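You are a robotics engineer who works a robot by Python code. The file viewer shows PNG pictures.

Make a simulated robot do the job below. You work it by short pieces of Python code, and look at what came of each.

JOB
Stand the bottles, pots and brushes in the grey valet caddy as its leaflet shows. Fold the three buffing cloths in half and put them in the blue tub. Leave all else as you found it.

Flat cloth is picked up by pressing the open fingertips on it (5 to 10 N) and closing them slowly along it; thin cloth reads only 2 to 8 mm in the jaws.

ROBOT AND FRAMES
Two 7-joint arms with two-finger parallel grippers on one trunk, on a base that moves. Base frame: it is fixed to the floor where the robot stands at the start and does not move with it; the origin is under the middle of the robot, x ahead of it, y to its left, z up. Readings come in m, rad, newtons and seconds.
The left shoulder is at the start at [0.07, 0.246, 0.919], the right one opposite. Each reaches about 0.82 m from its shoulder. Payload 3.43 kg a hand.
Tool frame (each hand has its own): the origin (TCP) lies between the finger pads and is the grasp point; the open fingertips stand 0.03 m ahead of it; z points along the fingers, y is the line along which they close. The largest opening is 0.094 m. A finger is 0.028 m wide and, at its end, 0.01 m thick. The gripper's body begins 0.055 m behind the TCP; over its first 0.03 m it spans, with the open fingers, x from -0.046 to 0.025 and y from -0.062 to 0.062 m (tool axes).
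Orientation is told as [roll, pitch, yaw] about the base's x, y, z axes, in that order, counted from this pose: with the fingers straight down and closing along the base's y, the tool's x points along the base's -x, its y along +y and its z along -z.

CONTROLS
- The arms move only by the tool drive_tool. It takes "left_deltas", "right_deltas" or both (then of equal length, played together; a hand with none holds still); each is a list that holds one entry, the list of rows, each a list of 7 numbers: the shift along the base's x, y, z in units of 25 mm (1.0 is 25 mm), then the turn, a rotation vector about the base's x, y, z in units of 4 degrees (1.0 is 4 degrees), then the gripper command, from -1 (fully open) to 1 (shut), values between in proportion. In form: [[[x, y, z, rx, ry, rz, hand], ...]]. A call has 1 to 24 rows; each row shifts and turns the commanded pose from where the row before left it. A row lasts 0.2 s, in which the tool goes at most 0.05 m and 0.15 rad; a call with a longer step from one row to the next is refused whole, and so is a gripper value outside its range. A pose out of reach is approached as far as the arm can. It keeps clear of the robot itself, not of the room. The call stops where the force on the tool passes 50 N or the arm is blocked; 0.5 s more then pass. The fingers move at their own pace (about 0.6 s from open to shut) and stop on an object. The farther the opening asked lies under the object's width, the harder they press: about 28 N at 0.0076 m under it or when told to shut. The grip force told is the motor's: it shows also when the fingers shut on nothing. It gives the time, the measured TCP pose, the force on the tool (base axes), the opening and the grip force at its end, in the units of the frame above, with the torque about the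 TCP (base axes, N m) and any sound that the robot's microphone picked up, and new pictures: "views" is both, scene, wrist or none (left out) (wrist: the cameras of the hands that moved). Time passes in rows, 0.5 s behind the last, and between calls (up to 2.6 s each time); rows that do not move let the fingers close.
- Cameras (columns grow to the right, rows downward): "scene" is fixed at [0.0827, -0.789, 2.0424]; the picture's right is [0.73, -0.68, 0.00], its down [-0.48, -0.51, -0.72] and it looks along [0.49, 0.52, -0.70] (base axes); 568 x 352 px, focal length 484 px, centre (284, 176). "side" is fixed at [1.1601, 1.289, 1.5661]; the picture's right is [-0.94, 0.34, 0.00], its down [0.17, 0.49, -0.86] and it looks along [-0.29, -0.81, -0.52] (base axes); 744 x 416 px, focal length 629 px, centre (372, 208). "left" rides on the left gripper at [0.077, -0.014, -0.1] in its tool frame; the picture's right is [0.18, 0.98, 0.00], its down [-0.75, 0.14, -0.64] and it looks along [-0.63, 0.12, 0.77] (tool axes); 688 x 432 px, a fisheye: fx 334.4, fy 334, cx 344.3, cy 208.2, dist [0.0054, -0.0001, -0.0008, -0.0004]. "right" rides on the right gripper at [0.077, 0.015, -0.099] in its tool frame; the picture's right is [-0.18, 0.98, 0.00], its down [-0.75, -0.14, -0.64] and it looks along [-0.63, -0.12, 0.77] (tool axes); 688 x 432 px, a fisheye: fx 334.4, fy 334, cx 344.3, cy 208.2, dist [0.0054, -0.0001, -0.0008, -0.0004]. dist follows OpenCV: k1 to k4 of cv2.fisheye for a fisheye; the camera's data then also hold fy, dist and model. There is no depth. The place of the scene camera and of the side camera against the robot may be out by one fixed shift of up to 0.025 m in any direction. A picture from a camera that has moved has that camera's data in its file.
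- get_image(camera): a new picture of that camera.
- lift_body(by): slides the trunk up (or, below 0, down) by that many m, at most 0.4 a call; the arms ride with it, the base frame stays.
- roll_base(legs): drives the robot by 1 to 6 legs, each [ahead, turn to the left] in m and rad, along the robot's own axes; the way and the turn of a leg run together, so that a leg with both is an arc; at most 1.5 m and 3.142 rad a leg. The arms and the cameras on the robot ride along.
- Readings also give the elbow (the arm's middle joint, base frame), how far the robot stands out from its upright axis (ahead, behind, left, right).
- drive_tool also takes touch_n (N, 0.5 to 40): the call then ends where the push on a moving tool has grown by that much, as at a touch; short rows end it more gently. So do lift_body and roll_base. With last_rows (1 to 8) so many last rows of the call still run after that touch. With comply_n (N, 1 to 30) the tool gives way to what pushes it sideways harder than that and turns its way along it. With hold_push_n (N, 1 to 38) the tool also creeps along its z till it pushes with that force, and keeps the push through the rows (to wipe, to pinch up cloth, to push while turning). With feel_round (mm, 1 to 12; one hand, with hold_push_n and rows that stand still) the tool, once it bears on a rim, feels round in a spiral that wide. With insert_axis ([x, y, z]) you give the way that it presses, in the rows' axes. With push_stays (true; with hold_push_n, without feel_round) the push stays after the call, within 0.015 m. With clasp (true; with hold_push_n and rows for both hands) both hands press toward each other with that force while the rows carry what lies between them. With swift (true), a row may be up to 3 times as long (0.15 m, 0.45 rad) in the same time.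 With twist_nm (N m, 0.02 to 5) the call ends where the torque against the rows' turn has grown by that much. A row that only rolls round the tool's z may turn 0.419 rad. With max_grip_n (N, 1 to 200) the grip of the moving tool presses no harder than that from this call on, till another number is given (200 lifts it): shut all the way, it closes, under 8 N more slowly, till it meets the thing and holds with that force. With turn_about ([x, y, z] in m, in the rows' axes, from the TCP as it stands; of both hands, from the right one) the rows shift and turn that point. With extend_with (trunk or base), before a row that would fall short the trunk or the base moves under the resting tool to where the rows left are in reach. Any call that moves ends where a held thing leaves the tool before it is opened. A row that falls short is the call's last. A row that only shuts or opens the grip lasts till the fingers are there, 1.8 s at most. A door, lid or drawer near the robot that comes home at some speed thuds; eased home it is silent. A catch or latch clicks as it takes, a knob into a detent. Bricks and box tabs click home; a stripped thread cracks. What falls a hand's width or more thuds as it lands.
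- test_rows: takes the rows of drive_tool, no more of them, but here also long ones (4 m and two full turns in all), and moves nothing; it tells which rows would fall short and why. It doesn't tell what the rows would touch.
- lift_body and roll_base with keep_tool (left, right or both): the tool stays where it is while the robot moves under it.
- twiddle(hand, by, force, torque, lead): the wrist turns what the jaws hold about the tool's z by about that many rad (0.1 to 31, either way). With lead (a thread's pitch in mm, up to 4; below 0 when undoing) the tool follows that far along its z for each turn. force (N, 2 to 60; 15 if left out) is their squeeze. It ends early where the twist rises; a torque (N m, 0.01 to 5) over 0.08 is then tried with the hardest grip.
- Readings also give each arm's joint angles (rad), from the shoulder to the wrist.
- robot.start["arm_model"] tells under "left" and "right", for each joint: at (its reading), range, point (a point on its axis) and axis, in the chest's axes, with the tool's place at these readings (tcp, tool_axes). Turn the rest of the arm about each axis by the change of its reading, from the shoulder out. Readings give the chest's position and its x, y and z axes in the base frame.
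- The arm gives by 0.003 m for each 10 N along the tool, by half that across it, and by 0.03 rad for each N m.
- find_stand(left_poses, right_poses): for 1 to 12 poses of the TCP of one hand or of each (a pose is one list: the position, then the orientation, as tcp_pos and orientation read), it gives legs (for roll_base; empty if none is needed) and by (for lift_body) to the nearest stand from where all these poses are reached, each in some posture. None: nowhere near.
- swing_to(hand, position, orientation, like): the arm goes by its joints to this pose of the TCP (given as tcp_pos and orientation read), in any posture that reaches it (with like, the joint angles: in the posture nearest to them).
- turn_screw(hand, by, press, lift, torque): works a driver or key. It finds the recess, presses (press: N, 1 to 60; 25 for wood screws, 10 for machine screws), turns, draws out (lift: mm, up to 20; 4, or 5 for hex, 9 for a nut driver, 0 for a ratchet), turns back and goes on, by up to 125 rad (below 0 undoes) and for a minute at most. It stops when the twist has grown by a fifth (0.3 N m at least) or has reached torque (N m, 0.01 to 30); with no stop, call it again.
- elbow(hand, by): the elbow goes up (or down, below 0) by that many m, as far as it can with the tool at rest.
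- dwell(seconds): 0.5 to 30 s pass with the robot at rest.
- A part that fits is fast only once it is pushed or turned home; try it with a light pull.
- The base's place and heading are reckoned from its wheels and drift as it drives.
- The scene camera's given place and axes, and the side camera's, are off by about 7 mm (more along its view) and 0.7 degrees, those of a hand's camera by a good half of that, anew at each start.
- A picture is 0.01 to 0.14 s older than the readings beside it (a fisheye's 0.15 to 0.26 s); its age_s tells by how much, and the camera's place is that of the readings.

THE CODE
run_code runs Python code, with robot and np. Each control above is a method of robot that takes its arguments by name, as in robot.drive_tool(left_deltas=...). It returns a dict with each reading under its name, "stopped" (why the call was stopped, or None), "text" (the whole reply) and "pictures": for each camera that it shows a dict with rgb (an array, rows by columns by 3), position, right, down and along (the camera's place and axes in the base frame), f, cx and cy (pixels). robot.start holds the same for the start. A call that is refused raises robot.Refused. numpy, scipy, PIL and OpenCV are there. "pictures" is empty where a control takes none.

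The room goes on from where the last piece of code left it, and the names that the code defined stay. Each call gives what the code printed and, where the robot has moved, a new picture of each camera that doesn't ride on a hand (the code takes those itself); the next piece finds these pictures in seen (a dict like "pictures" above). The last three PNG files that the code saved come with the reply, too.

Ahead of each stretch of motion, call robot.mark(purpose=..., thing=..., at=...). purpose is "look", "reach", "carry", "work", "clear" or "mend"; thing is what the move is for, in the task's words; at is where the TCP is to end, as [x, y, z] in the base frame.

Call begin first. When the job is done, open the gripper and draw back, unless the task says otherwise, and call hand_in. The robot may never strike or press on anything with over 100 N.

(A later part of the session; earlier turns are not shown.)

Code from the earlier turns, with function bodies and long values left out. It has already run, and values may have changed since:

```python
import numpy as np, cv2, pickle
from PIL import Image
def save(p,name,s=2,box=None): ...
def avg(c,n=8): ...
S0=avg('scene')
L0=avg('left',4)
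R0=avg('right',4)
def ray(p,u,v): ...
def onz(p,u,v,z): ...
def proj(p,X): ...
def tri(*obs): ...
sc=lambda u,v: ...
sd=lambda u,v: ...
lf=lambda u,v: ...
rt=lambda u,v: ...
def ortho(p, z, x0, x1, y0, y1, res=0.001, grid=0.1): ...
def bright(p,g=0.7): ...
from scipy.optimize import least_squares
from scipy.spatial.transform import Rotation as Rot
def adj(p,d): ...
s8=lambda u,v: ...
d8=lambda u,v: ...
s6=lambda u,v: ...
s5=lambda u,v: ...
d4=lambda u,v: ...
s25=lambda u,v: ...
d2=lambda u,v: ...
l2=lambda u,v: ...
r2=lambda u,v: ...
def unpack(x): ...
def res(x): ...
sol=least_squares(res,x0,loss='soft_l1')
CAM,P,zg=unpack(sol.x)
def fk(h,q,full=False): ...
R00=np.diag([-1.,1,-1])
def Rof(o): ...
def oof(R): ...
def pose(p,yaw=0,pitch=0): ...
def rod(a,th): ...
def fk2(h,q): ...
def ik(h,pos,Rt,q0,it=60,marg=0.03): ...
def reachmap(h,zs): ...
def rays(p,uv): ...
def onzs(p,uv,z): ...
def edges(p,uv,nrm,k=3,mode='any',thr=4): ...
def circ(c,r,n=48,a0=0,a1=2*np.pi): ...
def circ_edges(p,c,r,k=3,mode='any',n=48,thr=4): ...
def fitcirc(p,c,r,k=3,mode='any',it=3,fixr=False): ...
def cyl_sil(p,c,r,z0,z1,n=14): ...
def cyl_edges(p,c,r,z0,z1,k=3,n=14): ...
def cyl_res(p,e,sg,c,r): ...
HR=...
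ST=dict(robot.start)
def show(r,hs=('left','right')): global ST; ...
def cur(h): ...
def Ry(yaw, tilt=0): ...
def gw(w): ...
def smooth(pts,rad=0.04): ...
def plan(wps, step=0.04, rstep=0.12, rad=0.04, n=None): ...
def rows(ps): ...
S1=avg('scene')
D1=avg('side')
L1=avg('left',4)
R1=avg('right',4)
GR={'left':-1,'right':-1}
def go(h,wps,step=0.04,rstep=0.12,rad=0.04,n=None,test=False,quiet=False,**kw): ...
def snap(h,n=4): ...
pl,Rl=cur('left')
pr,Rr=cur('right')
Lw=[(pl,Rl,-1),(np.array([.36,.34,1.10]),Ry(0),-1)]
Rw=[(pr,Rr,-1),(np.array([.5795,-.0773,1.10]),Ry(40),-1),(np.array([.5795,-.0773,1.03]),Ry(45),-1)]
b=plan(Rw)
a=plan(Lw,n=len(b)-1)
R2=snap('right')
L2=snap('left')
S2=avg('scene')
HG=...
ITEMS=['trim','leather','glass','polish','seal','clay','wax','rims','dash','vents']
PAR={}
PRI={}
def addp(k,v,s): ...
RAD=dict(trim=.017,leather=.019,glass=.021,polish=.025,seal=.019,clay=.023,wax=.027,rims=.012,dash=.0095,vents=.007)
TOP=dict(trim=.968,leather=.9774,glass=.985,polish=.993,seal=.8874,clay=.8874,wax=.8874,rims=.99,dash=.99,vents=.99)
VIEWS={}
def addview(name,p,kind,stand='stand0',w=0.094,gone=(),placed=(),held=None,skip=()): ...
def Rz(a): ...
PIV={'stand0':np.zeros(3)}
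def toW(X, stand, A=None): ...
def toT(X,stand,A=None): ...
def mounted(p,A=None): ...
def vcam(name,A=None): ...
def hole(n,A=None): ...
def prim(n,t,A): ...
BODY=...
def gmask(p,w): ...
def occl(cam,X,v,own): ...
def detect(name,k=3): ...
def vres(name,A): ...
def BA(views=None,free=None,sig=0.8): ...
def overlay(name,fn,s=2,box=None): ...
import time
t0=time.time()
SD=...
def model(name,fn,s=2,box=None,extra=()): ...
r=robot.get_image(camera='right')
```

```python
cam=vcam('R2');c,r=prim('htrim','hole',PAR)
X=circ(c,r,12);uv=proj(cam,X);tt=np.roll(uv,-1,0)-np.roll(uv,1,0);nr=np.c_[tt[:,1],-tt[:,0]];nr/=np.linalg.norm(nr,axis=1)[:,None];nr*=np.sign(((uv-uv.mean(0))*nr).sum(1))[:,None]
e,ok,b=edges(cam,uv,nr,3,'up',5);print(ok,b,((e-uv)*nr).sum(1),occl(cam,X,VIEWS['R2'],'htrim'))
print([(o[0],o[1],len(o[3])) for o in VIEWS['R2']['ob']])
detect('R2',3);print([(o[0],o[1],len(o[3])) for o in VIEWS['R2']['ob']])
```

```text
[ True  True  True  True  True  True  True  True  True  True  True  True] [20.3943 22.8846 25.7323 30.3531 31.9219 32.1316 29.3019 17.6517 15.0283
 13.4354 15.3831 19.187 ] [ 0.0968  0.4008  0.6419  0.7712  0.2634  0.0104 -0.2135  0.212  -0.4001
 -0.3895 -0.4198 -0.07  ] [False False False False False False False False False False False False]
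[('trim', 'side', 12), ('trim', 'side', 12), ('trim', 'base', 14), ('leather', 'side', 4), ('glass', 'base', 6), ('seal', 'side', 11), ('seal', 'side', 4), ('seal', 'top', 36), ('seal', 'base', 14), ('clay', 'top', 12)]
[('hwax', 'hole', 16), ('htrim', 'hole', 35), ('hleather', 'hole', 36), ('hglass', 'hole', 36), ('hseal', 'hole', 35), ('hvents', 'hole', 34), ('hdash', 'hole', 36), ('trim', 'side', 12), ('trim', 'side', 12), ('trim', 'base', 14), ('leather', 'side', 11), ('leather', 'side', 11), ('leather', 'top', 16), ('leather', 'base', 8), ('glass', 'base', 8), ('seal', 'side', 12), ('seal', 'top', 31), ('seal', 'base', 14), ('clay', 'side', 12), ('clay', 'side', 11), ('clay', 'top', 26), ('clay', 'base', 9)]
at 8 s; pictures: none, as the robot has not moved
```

```python
for k in (4,3,2):
    for n in VIEWS: detect(n,k if VIEWS[n]['kind'] not in 'SD' else min(k,2))
    SD=BA()
def rep(keys=None):
    for k in keys or PAR:
        if (k[0]!='v' or k=='vents') and k in SD: print(k,PAR[k],SD[k])
rep();print({k:PAR[k] for k in PAR if k[0]=='v' and k!='vents'})
overlay('R2','a.png')
# virtual stand test
def virt(X,R,st):
    Rm=Rz(-st[2]);return Rm@(np.array(X)-[st[0],st[1],0]),Rm@R
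def vtest(h,wps,st):
    p,R=cur(h);ps=[(p,R,-1)]+[(*virt(w[0],w[1],st),-1) for w in wps]
    return robot.test_rows(**{h+'_deltas':[rows(ps)]})['text']
def at(n,z): return np.r_[(hole(n) if n in HG else PAR[n])[:2],z]
for st in [(0.17,-0.03,np.radians(43)),(0.18,0,np.radians(40))]:
    for n,yp,yh,zg_,up in [('trim',75,-15,.928,.07),('glass',45,-20,.943,.17),('polish',45,-25,.943,.17),('seal',60,-77,.905,.06),('wax',45,-77,.905,.06),('rims',30,-30,.945,.17)]:
        w=[(at(n,zg_+.1),Ry(yp)),(at(n,zg_),Ry(yp)),(at(n,zg_+up),Ry(yp)),(at('h'+n,zg_+up),Ry(yh)),(at('h'+n,zg_),Ry(yh))]
        print(st,n,vtest('right',w,st))
```

```text
{'S0': 0.13, 'S2': 0.11, 'S1': 0.11, 'D1': 0.14, 'L0': 0.13, 'L1': 0.16, 'L2': 0.17, 'R0': 0.21, 'R1': 0.2, 'R2': 0.18}
{'S0': 0.13, 'S2': 0.12, 'S1': 0.12, 'D1': 0.14, 'L0': 0.13, 'L1': 0.16, 'L2': 0.17, 'R0': 0.21, 'R1': 0.19, 'R2': 0.18}
{'S0': 0.13, 'S2': 0.11, 'S1': 0.12, 'D1': 0.14, 'L0': 0.12, 'L1': 0.15, 'L2': 0.17, 'R0': 0.2, 'R1': 0.19, 'R2': 0.18}
mleft [ 0.0034  0.0048 -0.0005  0.0048 -0.0067  0.0063] [0.0011 0.0011 0.0017 0.001  0.0012 0.0016]
mright [-0.0032  0.0046  0.0058 -0.0012 -0.0035  0.0062] [0.0011 0.001  0.0017 0.001  0.0013 0.0017]
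mS [-0.0065  0.0015  0.0232 -0.0105  0.0095  0.0058] [0.0034 0.0027 0.0031 0.0018 0.0023 0.0018]
mD [-0.003   0.0068  0.0163  0.0034 -0.0004  0.0008] [0.0036 0.0024 0.0035 0.0015 0.0023 0.0019]
caddy [ 0.7834 -0.3058  0.8736  0.2334] [0.0012 0.0014 0.0017 0.0017]
grid [0.0852 0.0801] [0.0001 0.0001]
hwax [0.0285] [0.0002]
htrim [0.0185] [0.0001]
hleather [0.0204] [0.0001]
hglass [0.0224] [0.0001]
hpolish [0.0265] [0.0002]
hclay [0.0246] [0.0003]
hseal [0.0205] [0.0002]
hvents [0.0087] [0.0002]
hdash [0.011] [0.0001]
hrims [0.0137] [0.0002]
trim [0.4506 0.3593 0.9732 0.0176] [0.0012 0.0011 0.0018 0.0002]
leather [ 0.5813 -0.0767  0.978   0.02  ] [0.001  0.0011 0.0017 0.0001]
glass [0.7431 0.1377 0.9882 0.0223] [0.0012 0.0013 0.0018 0.0002]
polish [0.8035 0.2698 0.9881 0.025 ] [0.0018 0.0023 0.002  0.0006]
seal [0.5213 0.0977 0.8894 0.0198] [0.001  0.0011 0.0017 0.0001]
clay [0.7228 0.0323 0.8893 0.0237] [0.0011 0.0013 0.0017 0.0001]
wax [0.6982 0.2324 0.8934 0.0274] [0.0012 0.0013 0.0018 0.0002]
rims [0.8573 0.0483 0.9892 0.0129] [0.0012 0.0015 0.01   0.0002]
dash [0.8451 0.102  0.9894 0.01  ] [0.0013 0.0015 0.01   0.0002]
vents [0.8327 0.155  0.9897 0.0068] [0.0015 0.0016 0.01   0.0002]
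cap [0.0124] [0.0002]
ztab [0.8396] [0.0017]
stand0 [ 0. -0. -0.] [0. 0. 0.]
{'vL0': array([-0.0001, -0.0001,  0.0004,  0.0008,  0.0002,  0.0002]), 'vL1': array([ 0.    ,  0.0001, -0.0004,  0.0006,  0.0005,  0.0001]), 'vL2': array([ 0.0001,  0.    , -0.    , -0.0016, -0.0011, -0.0006]), 'vR0': array([ 0.    ,  0.    ,  0.    ,  0.0004, -0.0004, -0.0004]), 'vR1': array([ 0.0003, -0.    , -0.0003, -0.0013, -0.0011,  0.0002]), 'vR2': array([-0.0002, -0.0001,  0.0002, -0.0003,  0.0016, -0.0001])}
(0.17, -0.03, np.float64(0.7504915783575618)) trim every row is in reach
(0.17, -0.03, np.float64(0.7504915783575618)) glass every row is in reach
(0.17, -0.03, np.float64(0.7504915783575618)) polish every row is in reach
(0.17, -0.03, np.float64(0.7504915783575618)) seal every row is in reach
(0.17, -0.03, np.float64(0.7504915783575618)) wax every row is in reach
(0.17, -0.03, np.float64(0.7504915783575618)) rims every row is in reach
(0.18, 0, np.float64(0.6981317007977318)) trim every row is in reach
(0.18, 0, np.float64(0.6981317007977318)) glass every row is in reach
(0.18, 0, np.float64(0.6981317007977318)) polish every row is in reach
(0.18, 0, np.float64(0.6981317007977318)) seal every row is in reach
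(0.18, 0, np.float64(0.6981317007977318)) wax every row is in reach
(0.18, 0, np.float64(0.6981317007977318)) rims every row is in reach
at 8 s; pictures: scene, side, a.png
```

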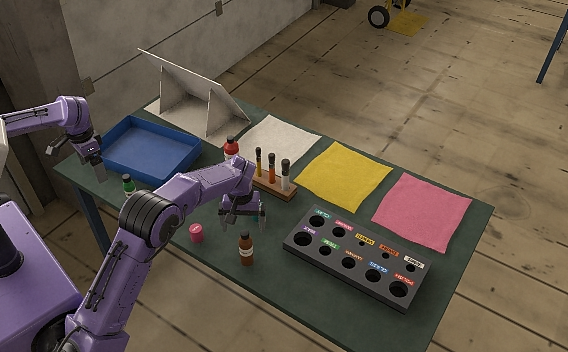

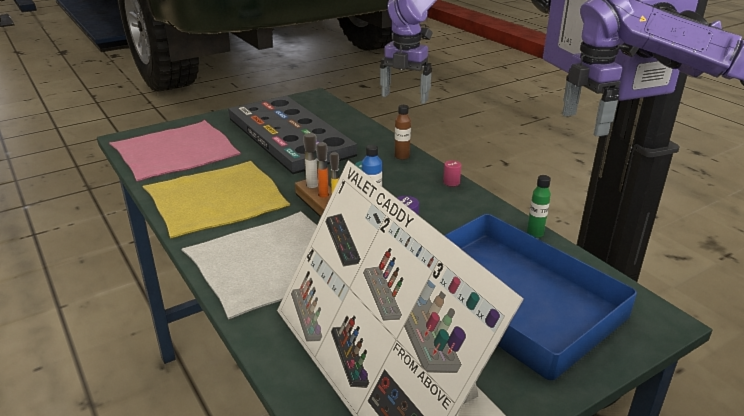

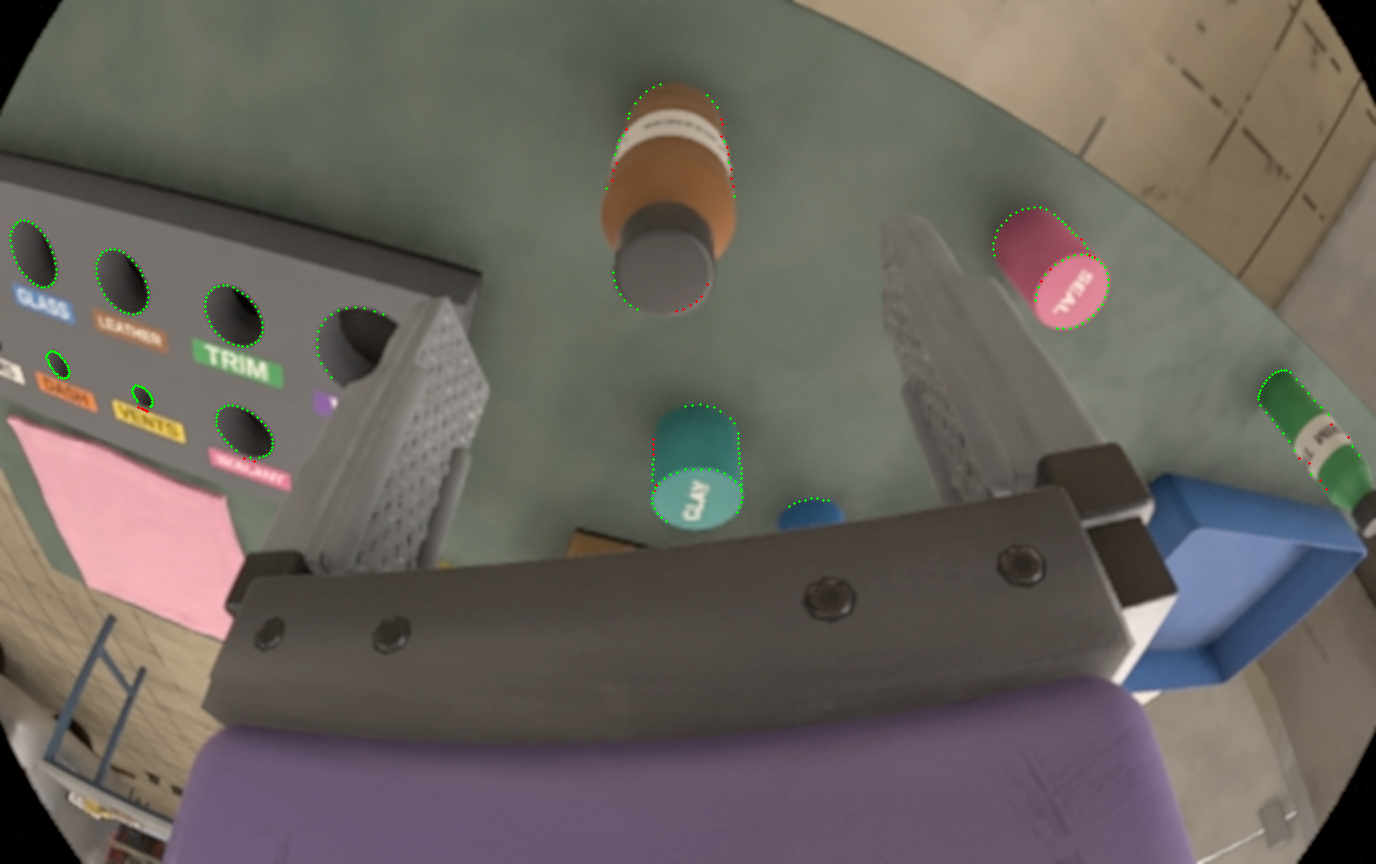

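```python
robot.mark(purpose='reach',thing='brown LEATHER bottle',at=[0.5813,-0.0767,0.936])
g=gw(0.062)
r=go('right',[([.5813,-.0767,1.0],Ry(45),gw(.075)),([.5813,-.0767,.936],Ry(45),g)],step=0.025)
R3=snap('right');addview('R3',R3,'right',w=ST['right_width']);model('R3','a.png')
```

```text
stopped: None t 10.0 base [0.0022, 0.0, -0.001] chest z 1.1888 []
  right [0.5818, -0.0768, 0.9359] [ 0.4  0.2 44.9] F [0.4, -0.4, 0.4] w 0.0612 0.1 q [2.138, -0.239, 0.208, 1.236, 0.223, -1.042, -0.155] el [0.322, -0.172, 1.315]
  TEXT ["right joints allow a turn about the tool's z of: [0.873, -3.491]"]
at 10 s; pictures: scene, side, a.png
```

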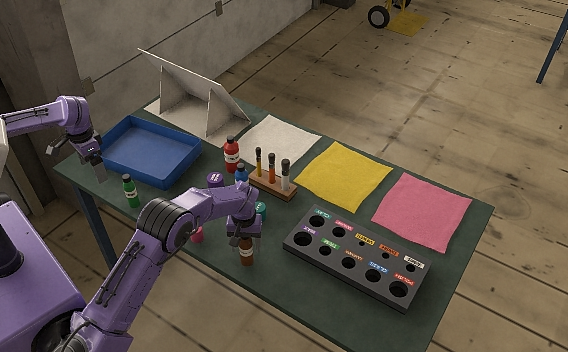

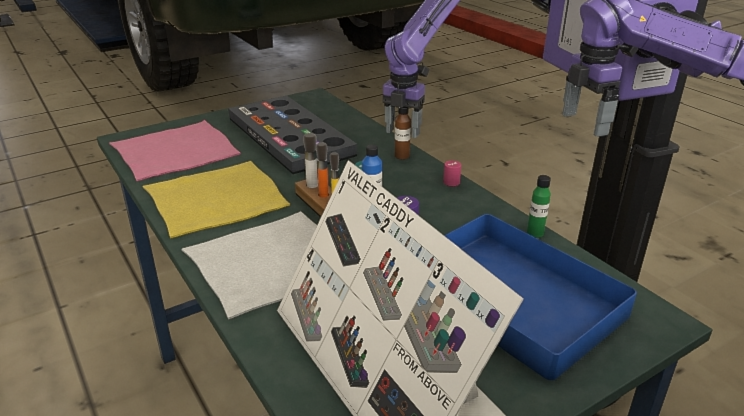

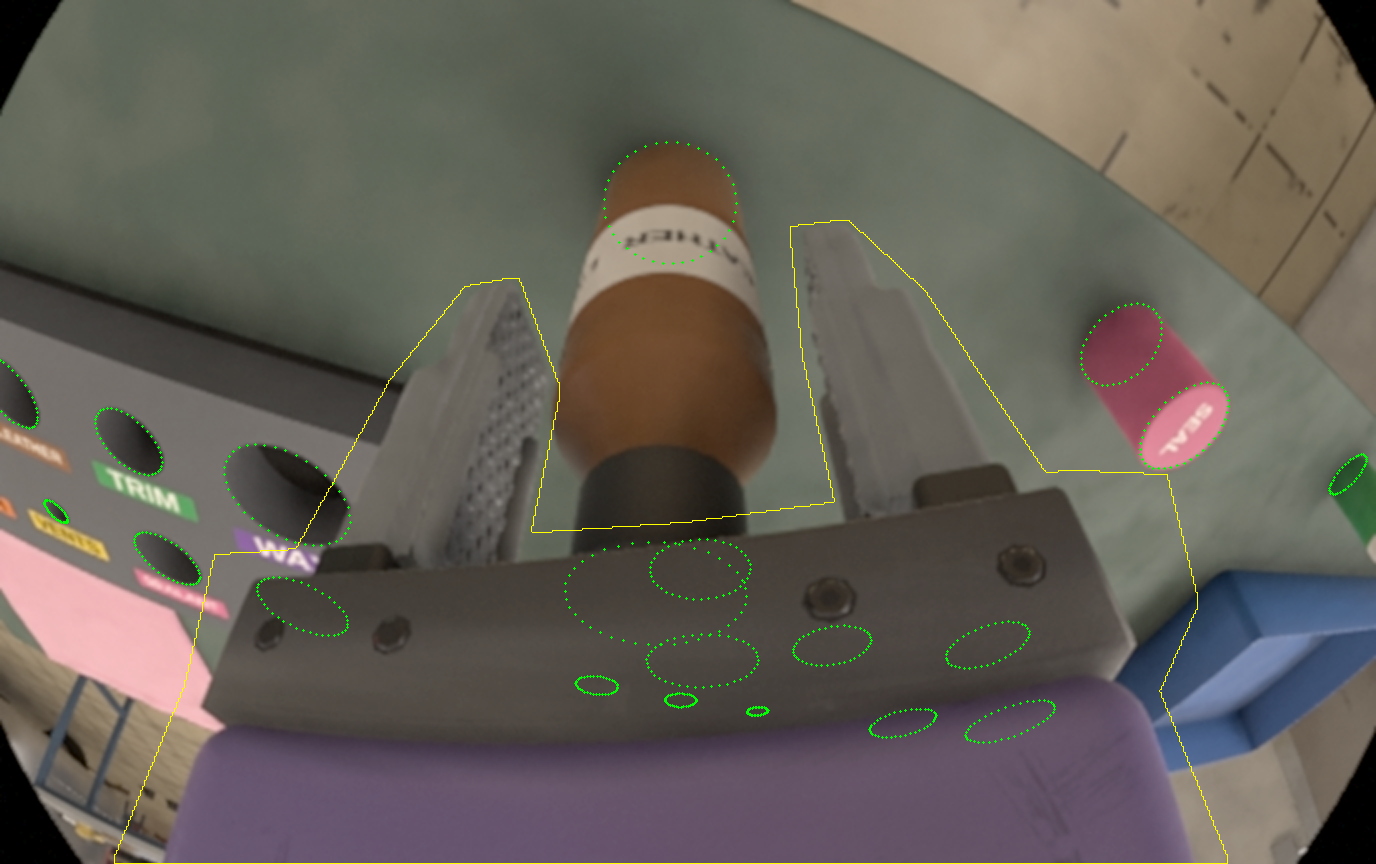

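```python
def grip(h,g,n=1,**kw):
    r=robot.drive_tool(**{h+'_deltas':[[[0,0,0,0,0,0,g]]*n]},**kw);GR[h]=g;show(r,(h,));return r
r=grip('right',1)
GP={'leather':cur('right')}
R4=snap('right');addview('R4',R4,'right',w=ST['right_width']);model('R4','a.png')
stA=(0.18,0,0.70)
X,Rv=virt(at('hleather',1.0)+[-.01,0,0],Ry(-15),stA);print(X,np.degrees(oof(Rv)))
p,R=cur('right')
W=[(p+[0,0,.07],R,1),([.48,-.42,1.03],Ry(-15),1),(X+[0,0,.02],Rv,1)]
print(go('right',W,rad=[.04,.15],test=True))
```

```text
stopped: None t 11.0 base [0.0022, 0.0, -0.001] chest z 1.1888 []
  right [0.5817, -0.0767, 0.9359] [ 0.4  0.2 44.9] F [0.6, -0.4, 1.0] w 0.0391 28.6 q [2.138, -0.239, 0.208, 1.236, 0.223, -1.042, -0.155] el [0.322, -0.172, 1.315]
[ 0.2569 -0.6161  1.    ] [  0.      0.    -55.107]
every row is in reach
at 11 s; pictures: scene, side, a.png
```

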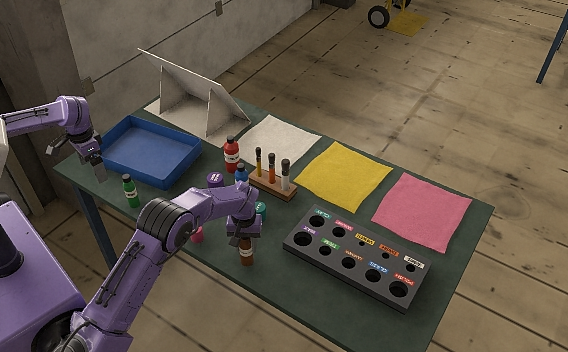

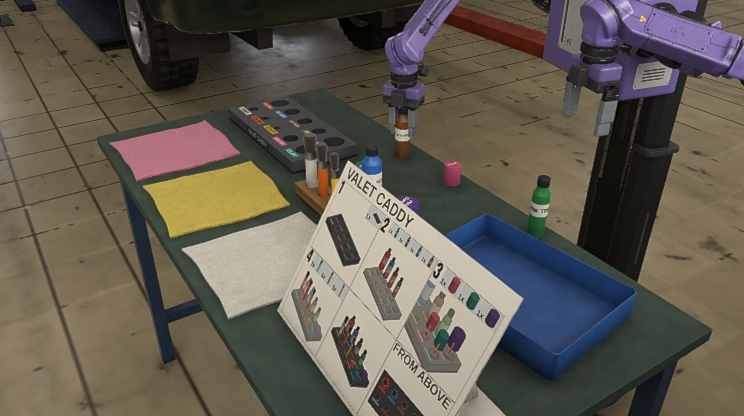

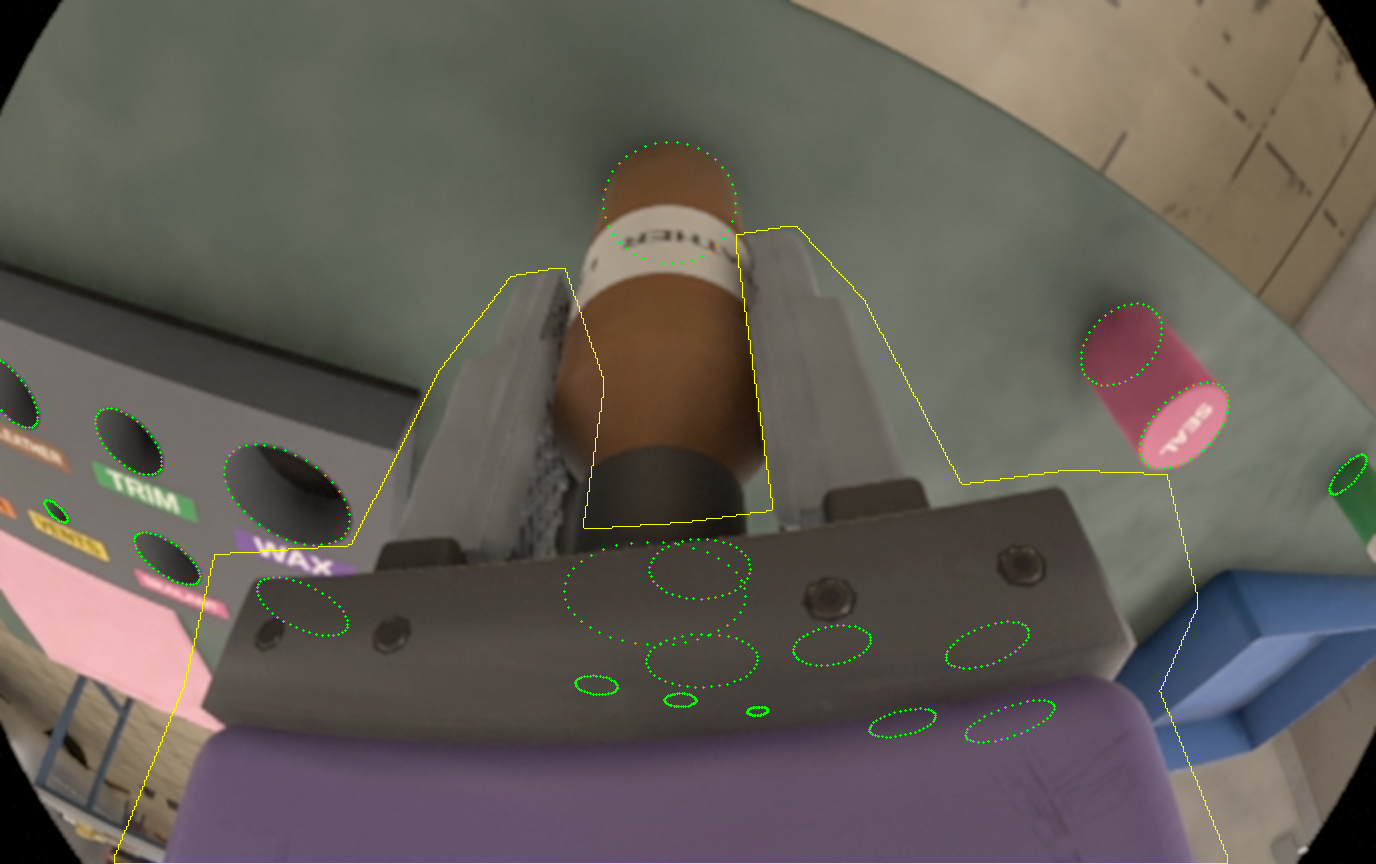

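```python
robot.mark(purpose='carry',thing='brown LEATHER bottle',at=[0.783,-0.306,0.938])
r=go('right',W,rad=[.04,.15])
if not r['stopped']:
    r=robot.roll_base(legs=[[0.178,0],[0,0.70]]);show(r);print(r['text'][-400:])
R5=snap('right');L5=snap('left');save(bright(R5),'a.png');save(bright(L5),'b.png')
```

```text
stopped: None t 15.4 base [0.0022, 0.0, -0.001] chest z 1.1893 []
  right [0.2569, -0.6165, 1.0196] [ -0.4   0.  -55. ] F [0.0, -0.6, -1.0] w 0.0391 27.9 q [2.738, 0.346, -1.091, 1.89, 0.525, -0.913, -0.115] el [0.186, -0.369, 1.426]
  TEXT ["right joints allow a turn about the tool's z of: [3.491, -3.142]"]
stopped: None t 19.2 base [0.1816, -0.0031, 0.68] chest z 1.1893 []
  left [0.2451, 0.4908, 1.1002] [-0.1  0.  39. ] F [0.6, -0.2, 0.3] w 0.094 0.0 q [2.648, 1.552, 0.826, 2.267, -0.511, -2.281, 1.564] el [-0.079, 0.48, 1.204]
  right [0.7662, -0.3174, 1.0198] [ -0.2  -0.1 -16. ] F [0.2, -0.7, -0.7] w 0.0391 27.3 q [2.744, 0.347, -1.093, 1.894, 0.525, -0.909, -0.119] el [0.555, -0.1709, 1.427]
th: 0.0391
right_finger_force: 27.3
right_joint angles: [2.744, 0.347, -1.093, 1.894, 0.525, -0.909, -0.119]
right_elbow: [0.555, -0.1709, 1.427]
trunk travel left (down, up): [-0.769, 0.071]
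robot x, y, heading: [0.1816, -0.0031, 0.68]
stands out: [0.41, 0.27, 0.6, 0.67]
chest position: [0.1794, 0.0004, 1.1893]
chest axes: [[0.7772, 0.6293, -0.0002], [-0.6293, 0.7772, 0.0], [0.0001, 0.0002, 1.0]]
at 19 s; pictures: scene, side, a.png, b.png
```

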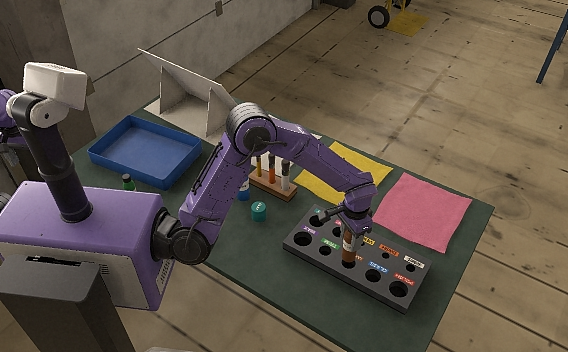

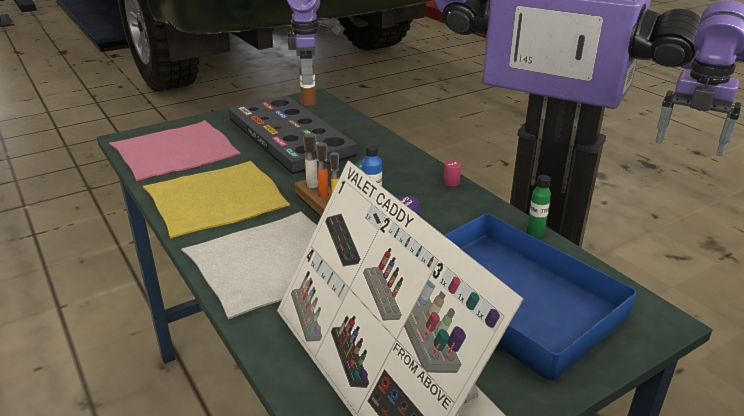

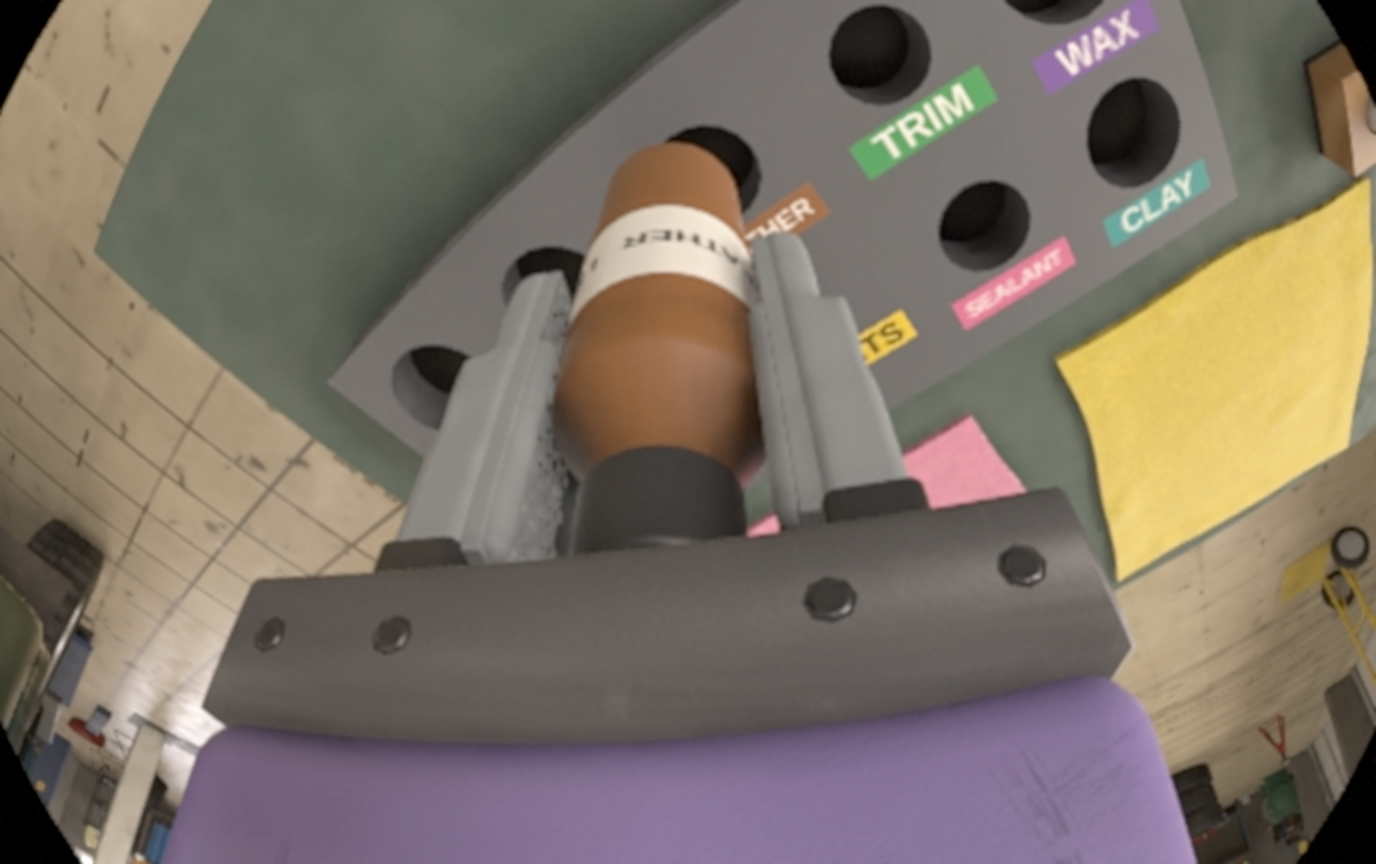

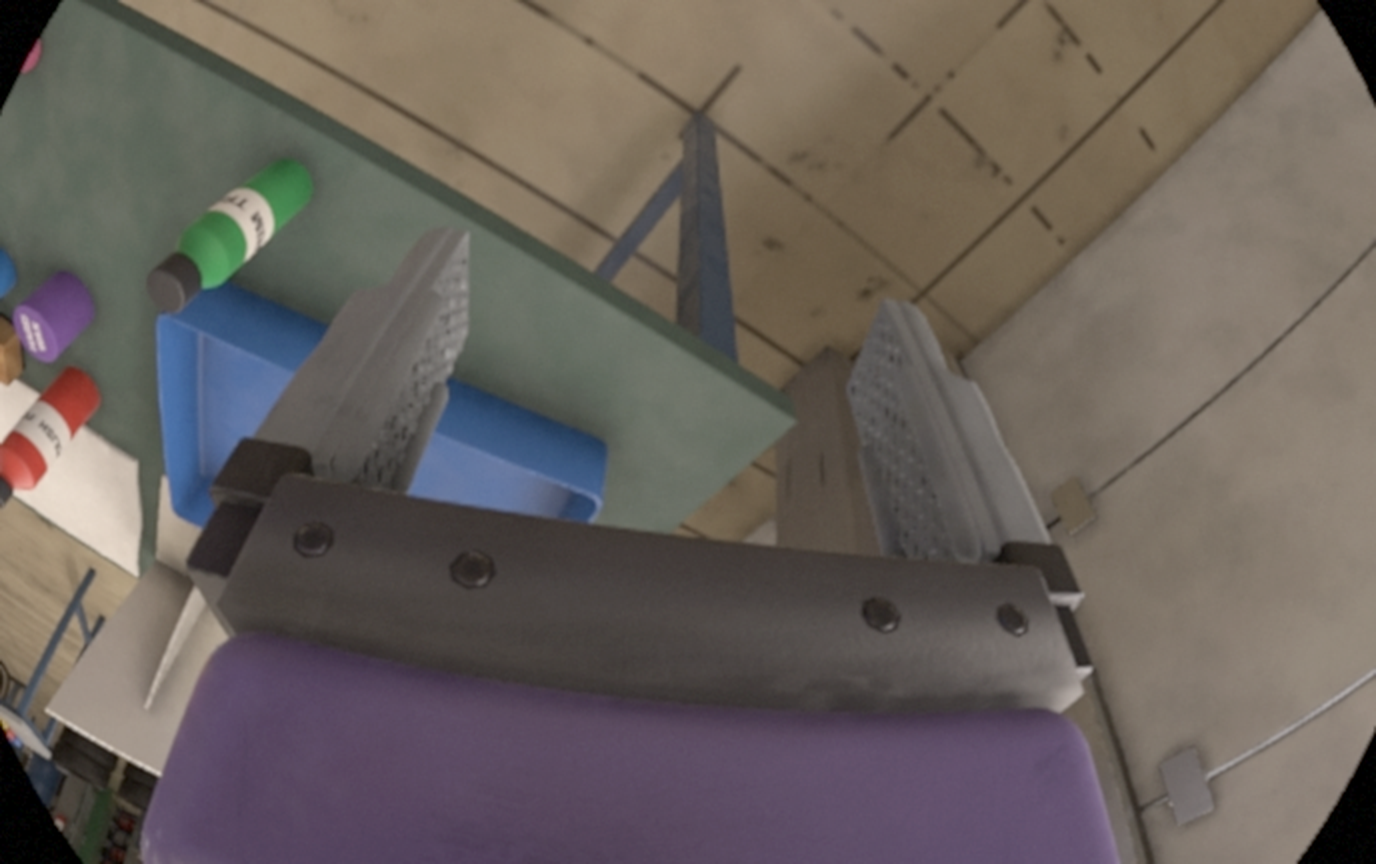

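```python
def rigid(Xt,Xw,piv):
    f=lambda s:((np.array(Xt)-piv)@Rz(s[2]).T+piv+[s[0],s[1],0]-np.array(Xw))[:,:2].ravel()
    s=least_squares(f,np.zeros(3));return s.x,s.fun
PIV['stand1']=np.array([.18,0,0]);addp('stand1',np.zeros(4),[.03,.03,.05,.0007])
q=mounted(R5);Xt=[onz(q,u/2,v/2,PAR['caddy'][2]) for u,v in [(880,54),(985,225),(1133,132)]]
Xt.append(onz(mounted(L5),166/2,290/2,PAR['trim'][2]))
s,f=rigid(Xt,[hole(n) for n in ['htrim','hseal','hclay']]+[PAR['trim'][:3]],PIV['stand1']);print(s,f);PAR['stand1'][:3]=s
addview('R5',R5,'right','stand1',w=.039,gone=['leather'],held=(.02,.097));addview('L5',L5,'left','stand1',gone=['leather'])
del VIEWS['R4'];del PAR['vR4']
for k in (4,2):
    for n in ['R3','R5','L5']: detect(n,k)
    SD=BA()
rep();overlay('R5','a.png');overlay('L5','b.png')
```

```text
[ 0.0005 -0.0003  0.0128] [ 0.0003  0.0007 -0.0005  0.0006 -0.0003 -0.0006  0.0005 -0.0007]
{'S0': 0.13, 'S2': 0.11, 'S1': 0.12, 'D1': 0.14, 'L0': 0.12, 'L1': 0.16, 'L2': 0.18, 'R0': 0.21, 'R1': 0.19, 'R2': 0.17, 'R3': 0.16, 'R5': 0.13, 'L5': 0.25}
{'S0': 0.13, 'S2': 0.11, 'S1': 0.12, 'D1': 0.14, 'L0': 0.12, 'L1': 0.16, 'L2': 0.18, 'R0': 0.21, 'R1': 0.19, 'R2': 0.16, 'R3': 0.15, 'R5': 0.13, 'L5': 0.19}
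mleft [ 0.0028  0.0055 -0.0005  0.0044 -0.0066  0.0053] [0.0008 0.0008 0.0017 0.0009 0.0012 0.0014]
mright [-0.004   0.0043  0.0057 -0.0016 -0.0034  0.0047] [0.0007 0.0008 0.0017 0.0008 0.0011 0.0014]
mS [-0.005   0.0011  0.0237 -0.0103  0.0098  0.0067] [0.0032 0.0026 0.003  0.0018 0.0023 0.0017]
mD [-0.0028  0.0086  0.0171  0.0039 -0.0001  0.0017] [0.0035 0.0022 0.0035 0.0014 0.0022 0.0018]
caddy [ 0.7846 -0.3049  0.8732  0.234 ] [0.0008 0.001  0.0017 0.0015]
grid [0.0851 0.0801] [0.0001 0.0001]
hwax [0.0287] [0.0001]
htrim [0.0187] [0.0001]
hleather [0.0205] [0.0001]
hglass [0.0225] [0.0001]
hpolish [0.0265] [0.0002]
hclay [0.0247] [0.0001]
hseal [0.0207] [0.0001]
hvents [0.0087] [0.0001]
hdash [0.011] [0.0001]
hrims [0.0136] [0.0002]
trim [0.4509 0.36   0.9734 0.0176] [0.001  0.0009 0.0017 0.0001]
leather [ 0.582  -0.0759  0.978   0.0201] [0.0007 0.0008 0.0017 0.0001]
glass [0.7436 0.1388 0.9881 0.0223] [0.001  0.001  0.0018 0.0002]
polish [0.8039 0.2704 0.9884 0.0253] [0.0013 0.0012 0.0019 0.0003]
seal [0.5219 0.0986 0.8894 0.0198] [0.0008 0.0008 0.0017 0.0001]
clay [0.7235 0.0333 0.8892 0.0237] [0.0009 0.001  0.0017 0.0001]
wax [0.6988 0.2336 0.8931 0.0275] [0.001  0.001  0.0017 0.0001]
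rims [0.8581 0.0495 0.9892 0.013 ] [0.0011 0.0012 0.01   0.0002]
dash [0.8459 0.1032 0.9894 0.01  ] [0.0011 0.0012 0.01   0.0002]
vents [0.8333 0.1562 0.9897 0.0068] [0.0013 0.0014 0.01   0.0002]
cap [0.0124] [0.0002]
ztab [0.8395] [0.0017]
stand0 [-0. -0. -0.] [0. 0. 0.]
stand1 [-0.0008 -0.0016  0.0154  0.    ] [0.0007 0.0008 0.0013 0.0004]
at 19 s; pictures: a.png, b.png
```

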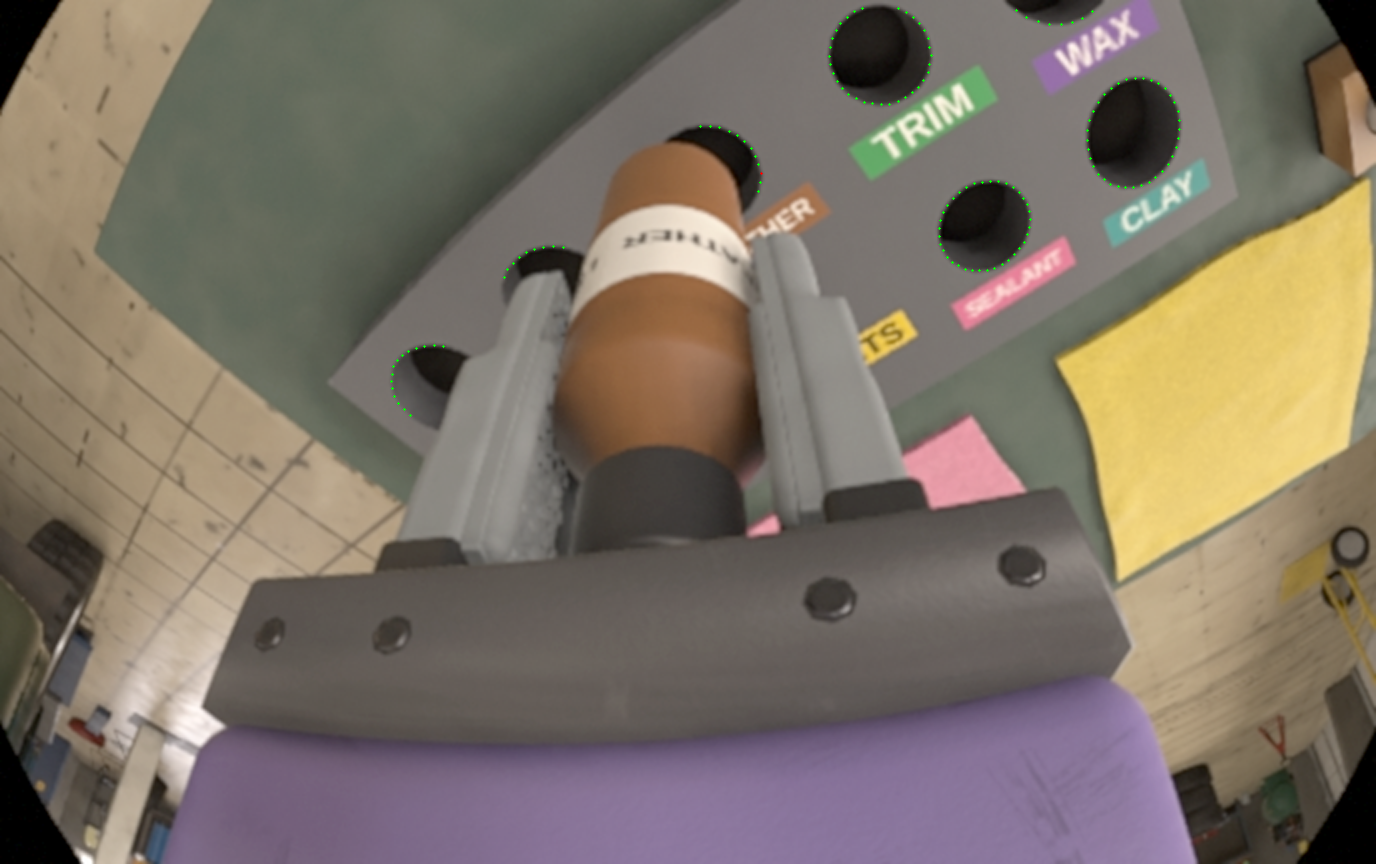

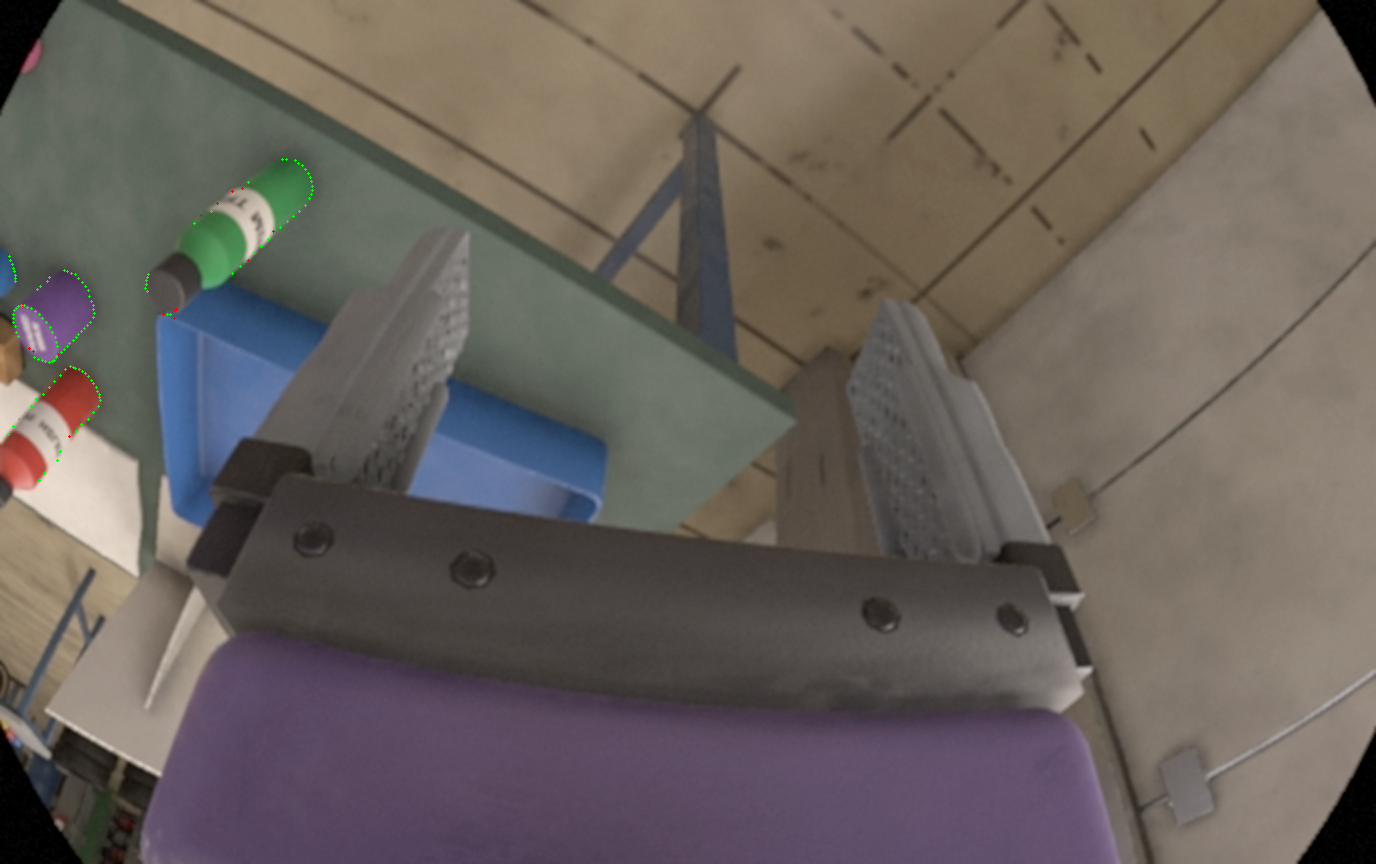

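```python
def camR(c): return np.array([c['right'],c['down'],c['along']]).T
HELD={}
def setheld(n,view,zb=None):
    c=vcam(view);Rc=camR(c);b=np.r_[PAR[n][:2],PAR['ztab'][0] if zb is None else zb]
    HELD.update(n=n,b=Rc.T@(b-c['position']),a=Rc.T@np.array([0,0,1.]),r=PAR[n][3])
    p=VIEWS[view]['p'];t,R=p['st'];m=mounted(p)
    print('held in tool: foot',R.T@(m['position']+camR(m)@HELD['b']-t),'axis',R.T@camR(m)@HELD['a'])
def heldW(view):
    c=vcam(view);Rc=camR(c);return c['position']+Rc@HELD['b'],Rc@HELD['a']
def aim(view,target,dyaw=0):
    # told pose that puts the held foot at target (map frame), upright
    v=VIEWS[view];t,R=v['p']['st'];b,a=heldW(view);st=v['stand']
    bt=toT(b,st);at_=Rz(-PAR[st][2])@a;tt=toT(target,st)
    ax=np.cross(at_,[0,0,1.]);Q=Rz(np.radians(dyaw))@Rot.from_rotvec(ax).as_matrix()
    return tt+Q@(t-bt),Q@R
def heldcirc(view):
    b,a=heldW(view);return [(b,HELD['r'])]
setheld('leather','R3')
print(heldW('R5'),hole('hleather'))
model('R5','b.png',6,(280,40,400,160),extra=heldcirc('R5'))
t,R=aim('R5',hole('hleather')+[0,0,.005]);print(t,np.degrees(oof(R)))
p,_=cur('right')
r=go('right',[(t+[0,0,.02],R,1),(t,R,1)],step=0.015,rad=.015)
R6=snap('right');addview('R6',R6,'right','stand1',w=.039,gone=['leather'],held=(.02,.097))
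detect('R6',3);BA(['R6'],['vR6']);print(PAR['vR6']);b,a=heldW('R6');print('foot-hole',b-hole('hleather'),a)
model('R6','a.png',3,(150,0,600,300),extra=heldcirc('R6'))
```

```text
held in tool: foot [-0.0014 -0.      0.0965] axis [ 0.0034  0.0069 -1.0001]
(array([ 0.7715, -0.3113,  0.9236]), array([-0.003 ,  0.0114,  1.0001])) [ 0.7846 -0.3049  0.8732]
[ 0.7796 -0.3123  0.9745] [  0.4116   0.2232 -15.985 ]
stopped: None t 20.6 base [0.1816, -0.0031, 0.68] chest z 1.1893 []
  right [0.7798, -0.3125, 0.9745] [  0.5   0.2 -15.9] F [-0.3, -0.8, -0.4] w 0.0391 27.8 q [2.665, 0.456, -1.021, 1.843, 0.52, -0.817, -0.138] el [0.583, -0.183, 1.403]
  TEXT ["right joints allow a turn about the tool's z of: [3.491, -3.142]"]
{'R6': 0.19}
[-0.0007  0.0002  0.0014 -0.0006 -0.0003 -0.0002]
foot-hole [-0.0005  0.      0.0065] [-0.0003 -0.0006  1.    ]
at 21 s; pictures: scene, side, b.png, a.png
```

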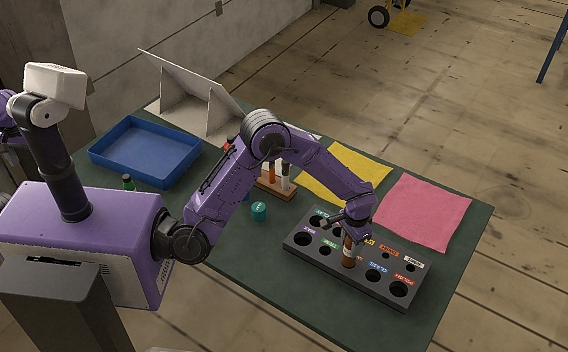

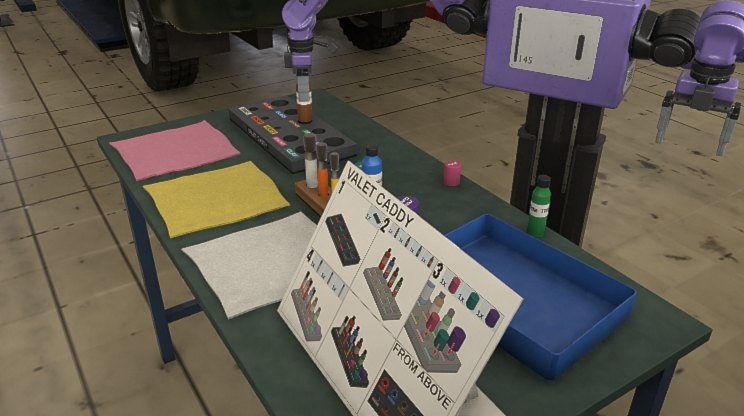

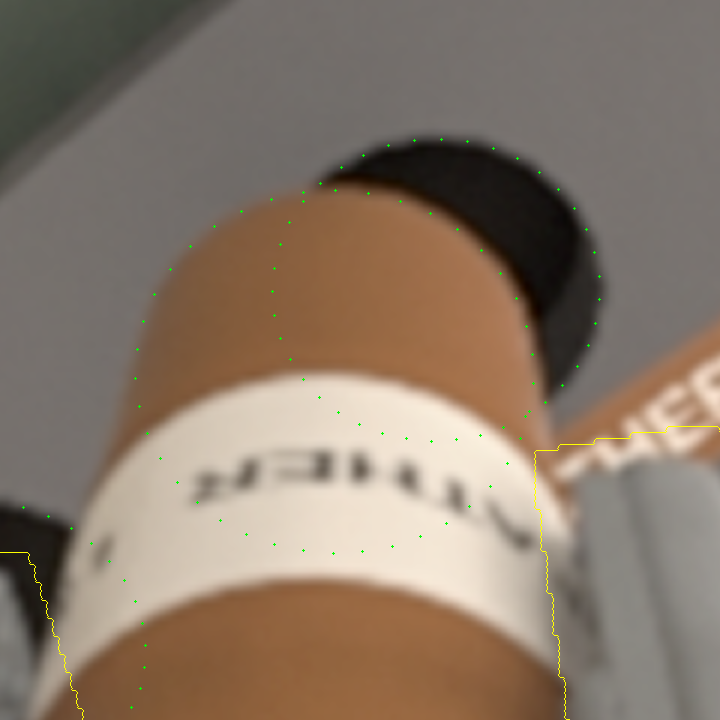

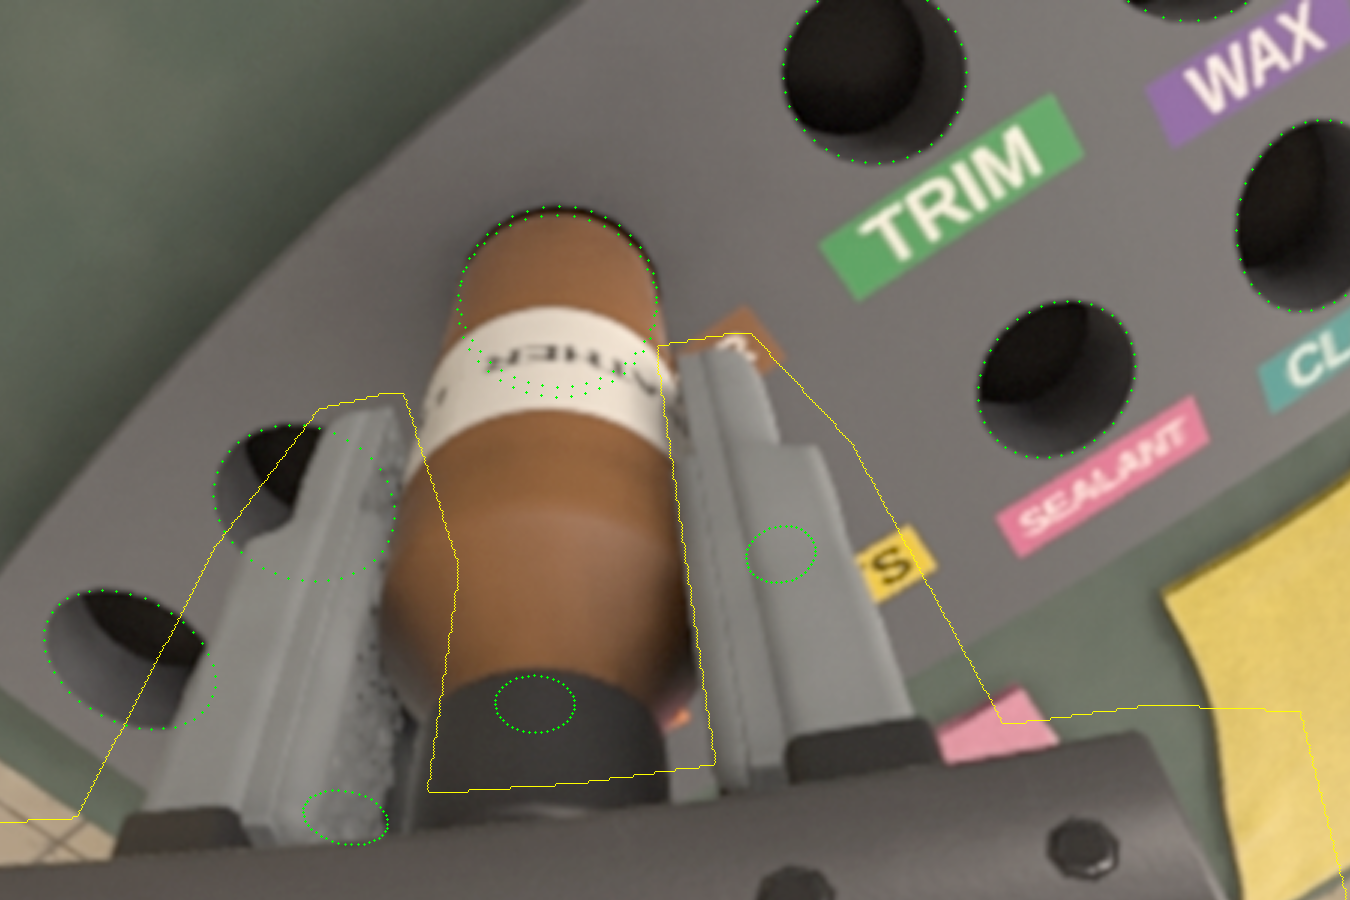

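```python
def down(h,dxy,steps,touch=5,g=None,**kw):
    g=GR[h] if g is None else g
    rw=[[0,0,-s/0.025,0,0,0,g] for s in steps];rw[0][0]=dxy[0]/.025;rw[0][1]=dxy[1]/.025
    r=robot.drive_tool(**{h+'_deltas':[rw]},touch_n=touch,**kw);show(r,(h,));print('  T',r[h+'_torque']);return r
z_before=cur('right')[0][2]
r=down('right',[.0005,0],[.002]*5+[.004]*5+[.002]*7)
print('sank',z_before-cur('right')[0][2]);print(r['text'][-300:])
R7=snap('right');save(bright(R7),'a.png')
```

```text
stopped: stopped in row 14 (right hand): the force on the tool changed by as much as was asked; the commanded pose now lies on the row's line, as far along as the tool got t 23.9 base [0.1816, -0.0031, 0.68] chest z 1.1892 []
  right [0.7802, -0.3127, 0.9425] [  0.4   0.3 -16. ] F [0.3, 0.0, 0.6] w 0.0391 28.2 q [2.615, 0.527, -0.981, 1.826, 0.506, -0.738, -0.166] el [0.598, -0.192, 1.387]
  T [-0.04, 0.06, 0.02]
sank 0.03200000000000003
, 0.6, 0.68]
chest position: [0.1794, 0.0002, 1.1892]
chest axes: [[0.7773, 0.6292, -0.0001], [-0.6292, 0.7773, 0.0], [0.0001, 0.0, 1.0]]
stopped in row 14 (right hand): the force on the tool changed by as much as was asked; the commanded pose now lies on the row's line, as far along as the tool got
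at 24 s; pictures: scene, side, a.png
```

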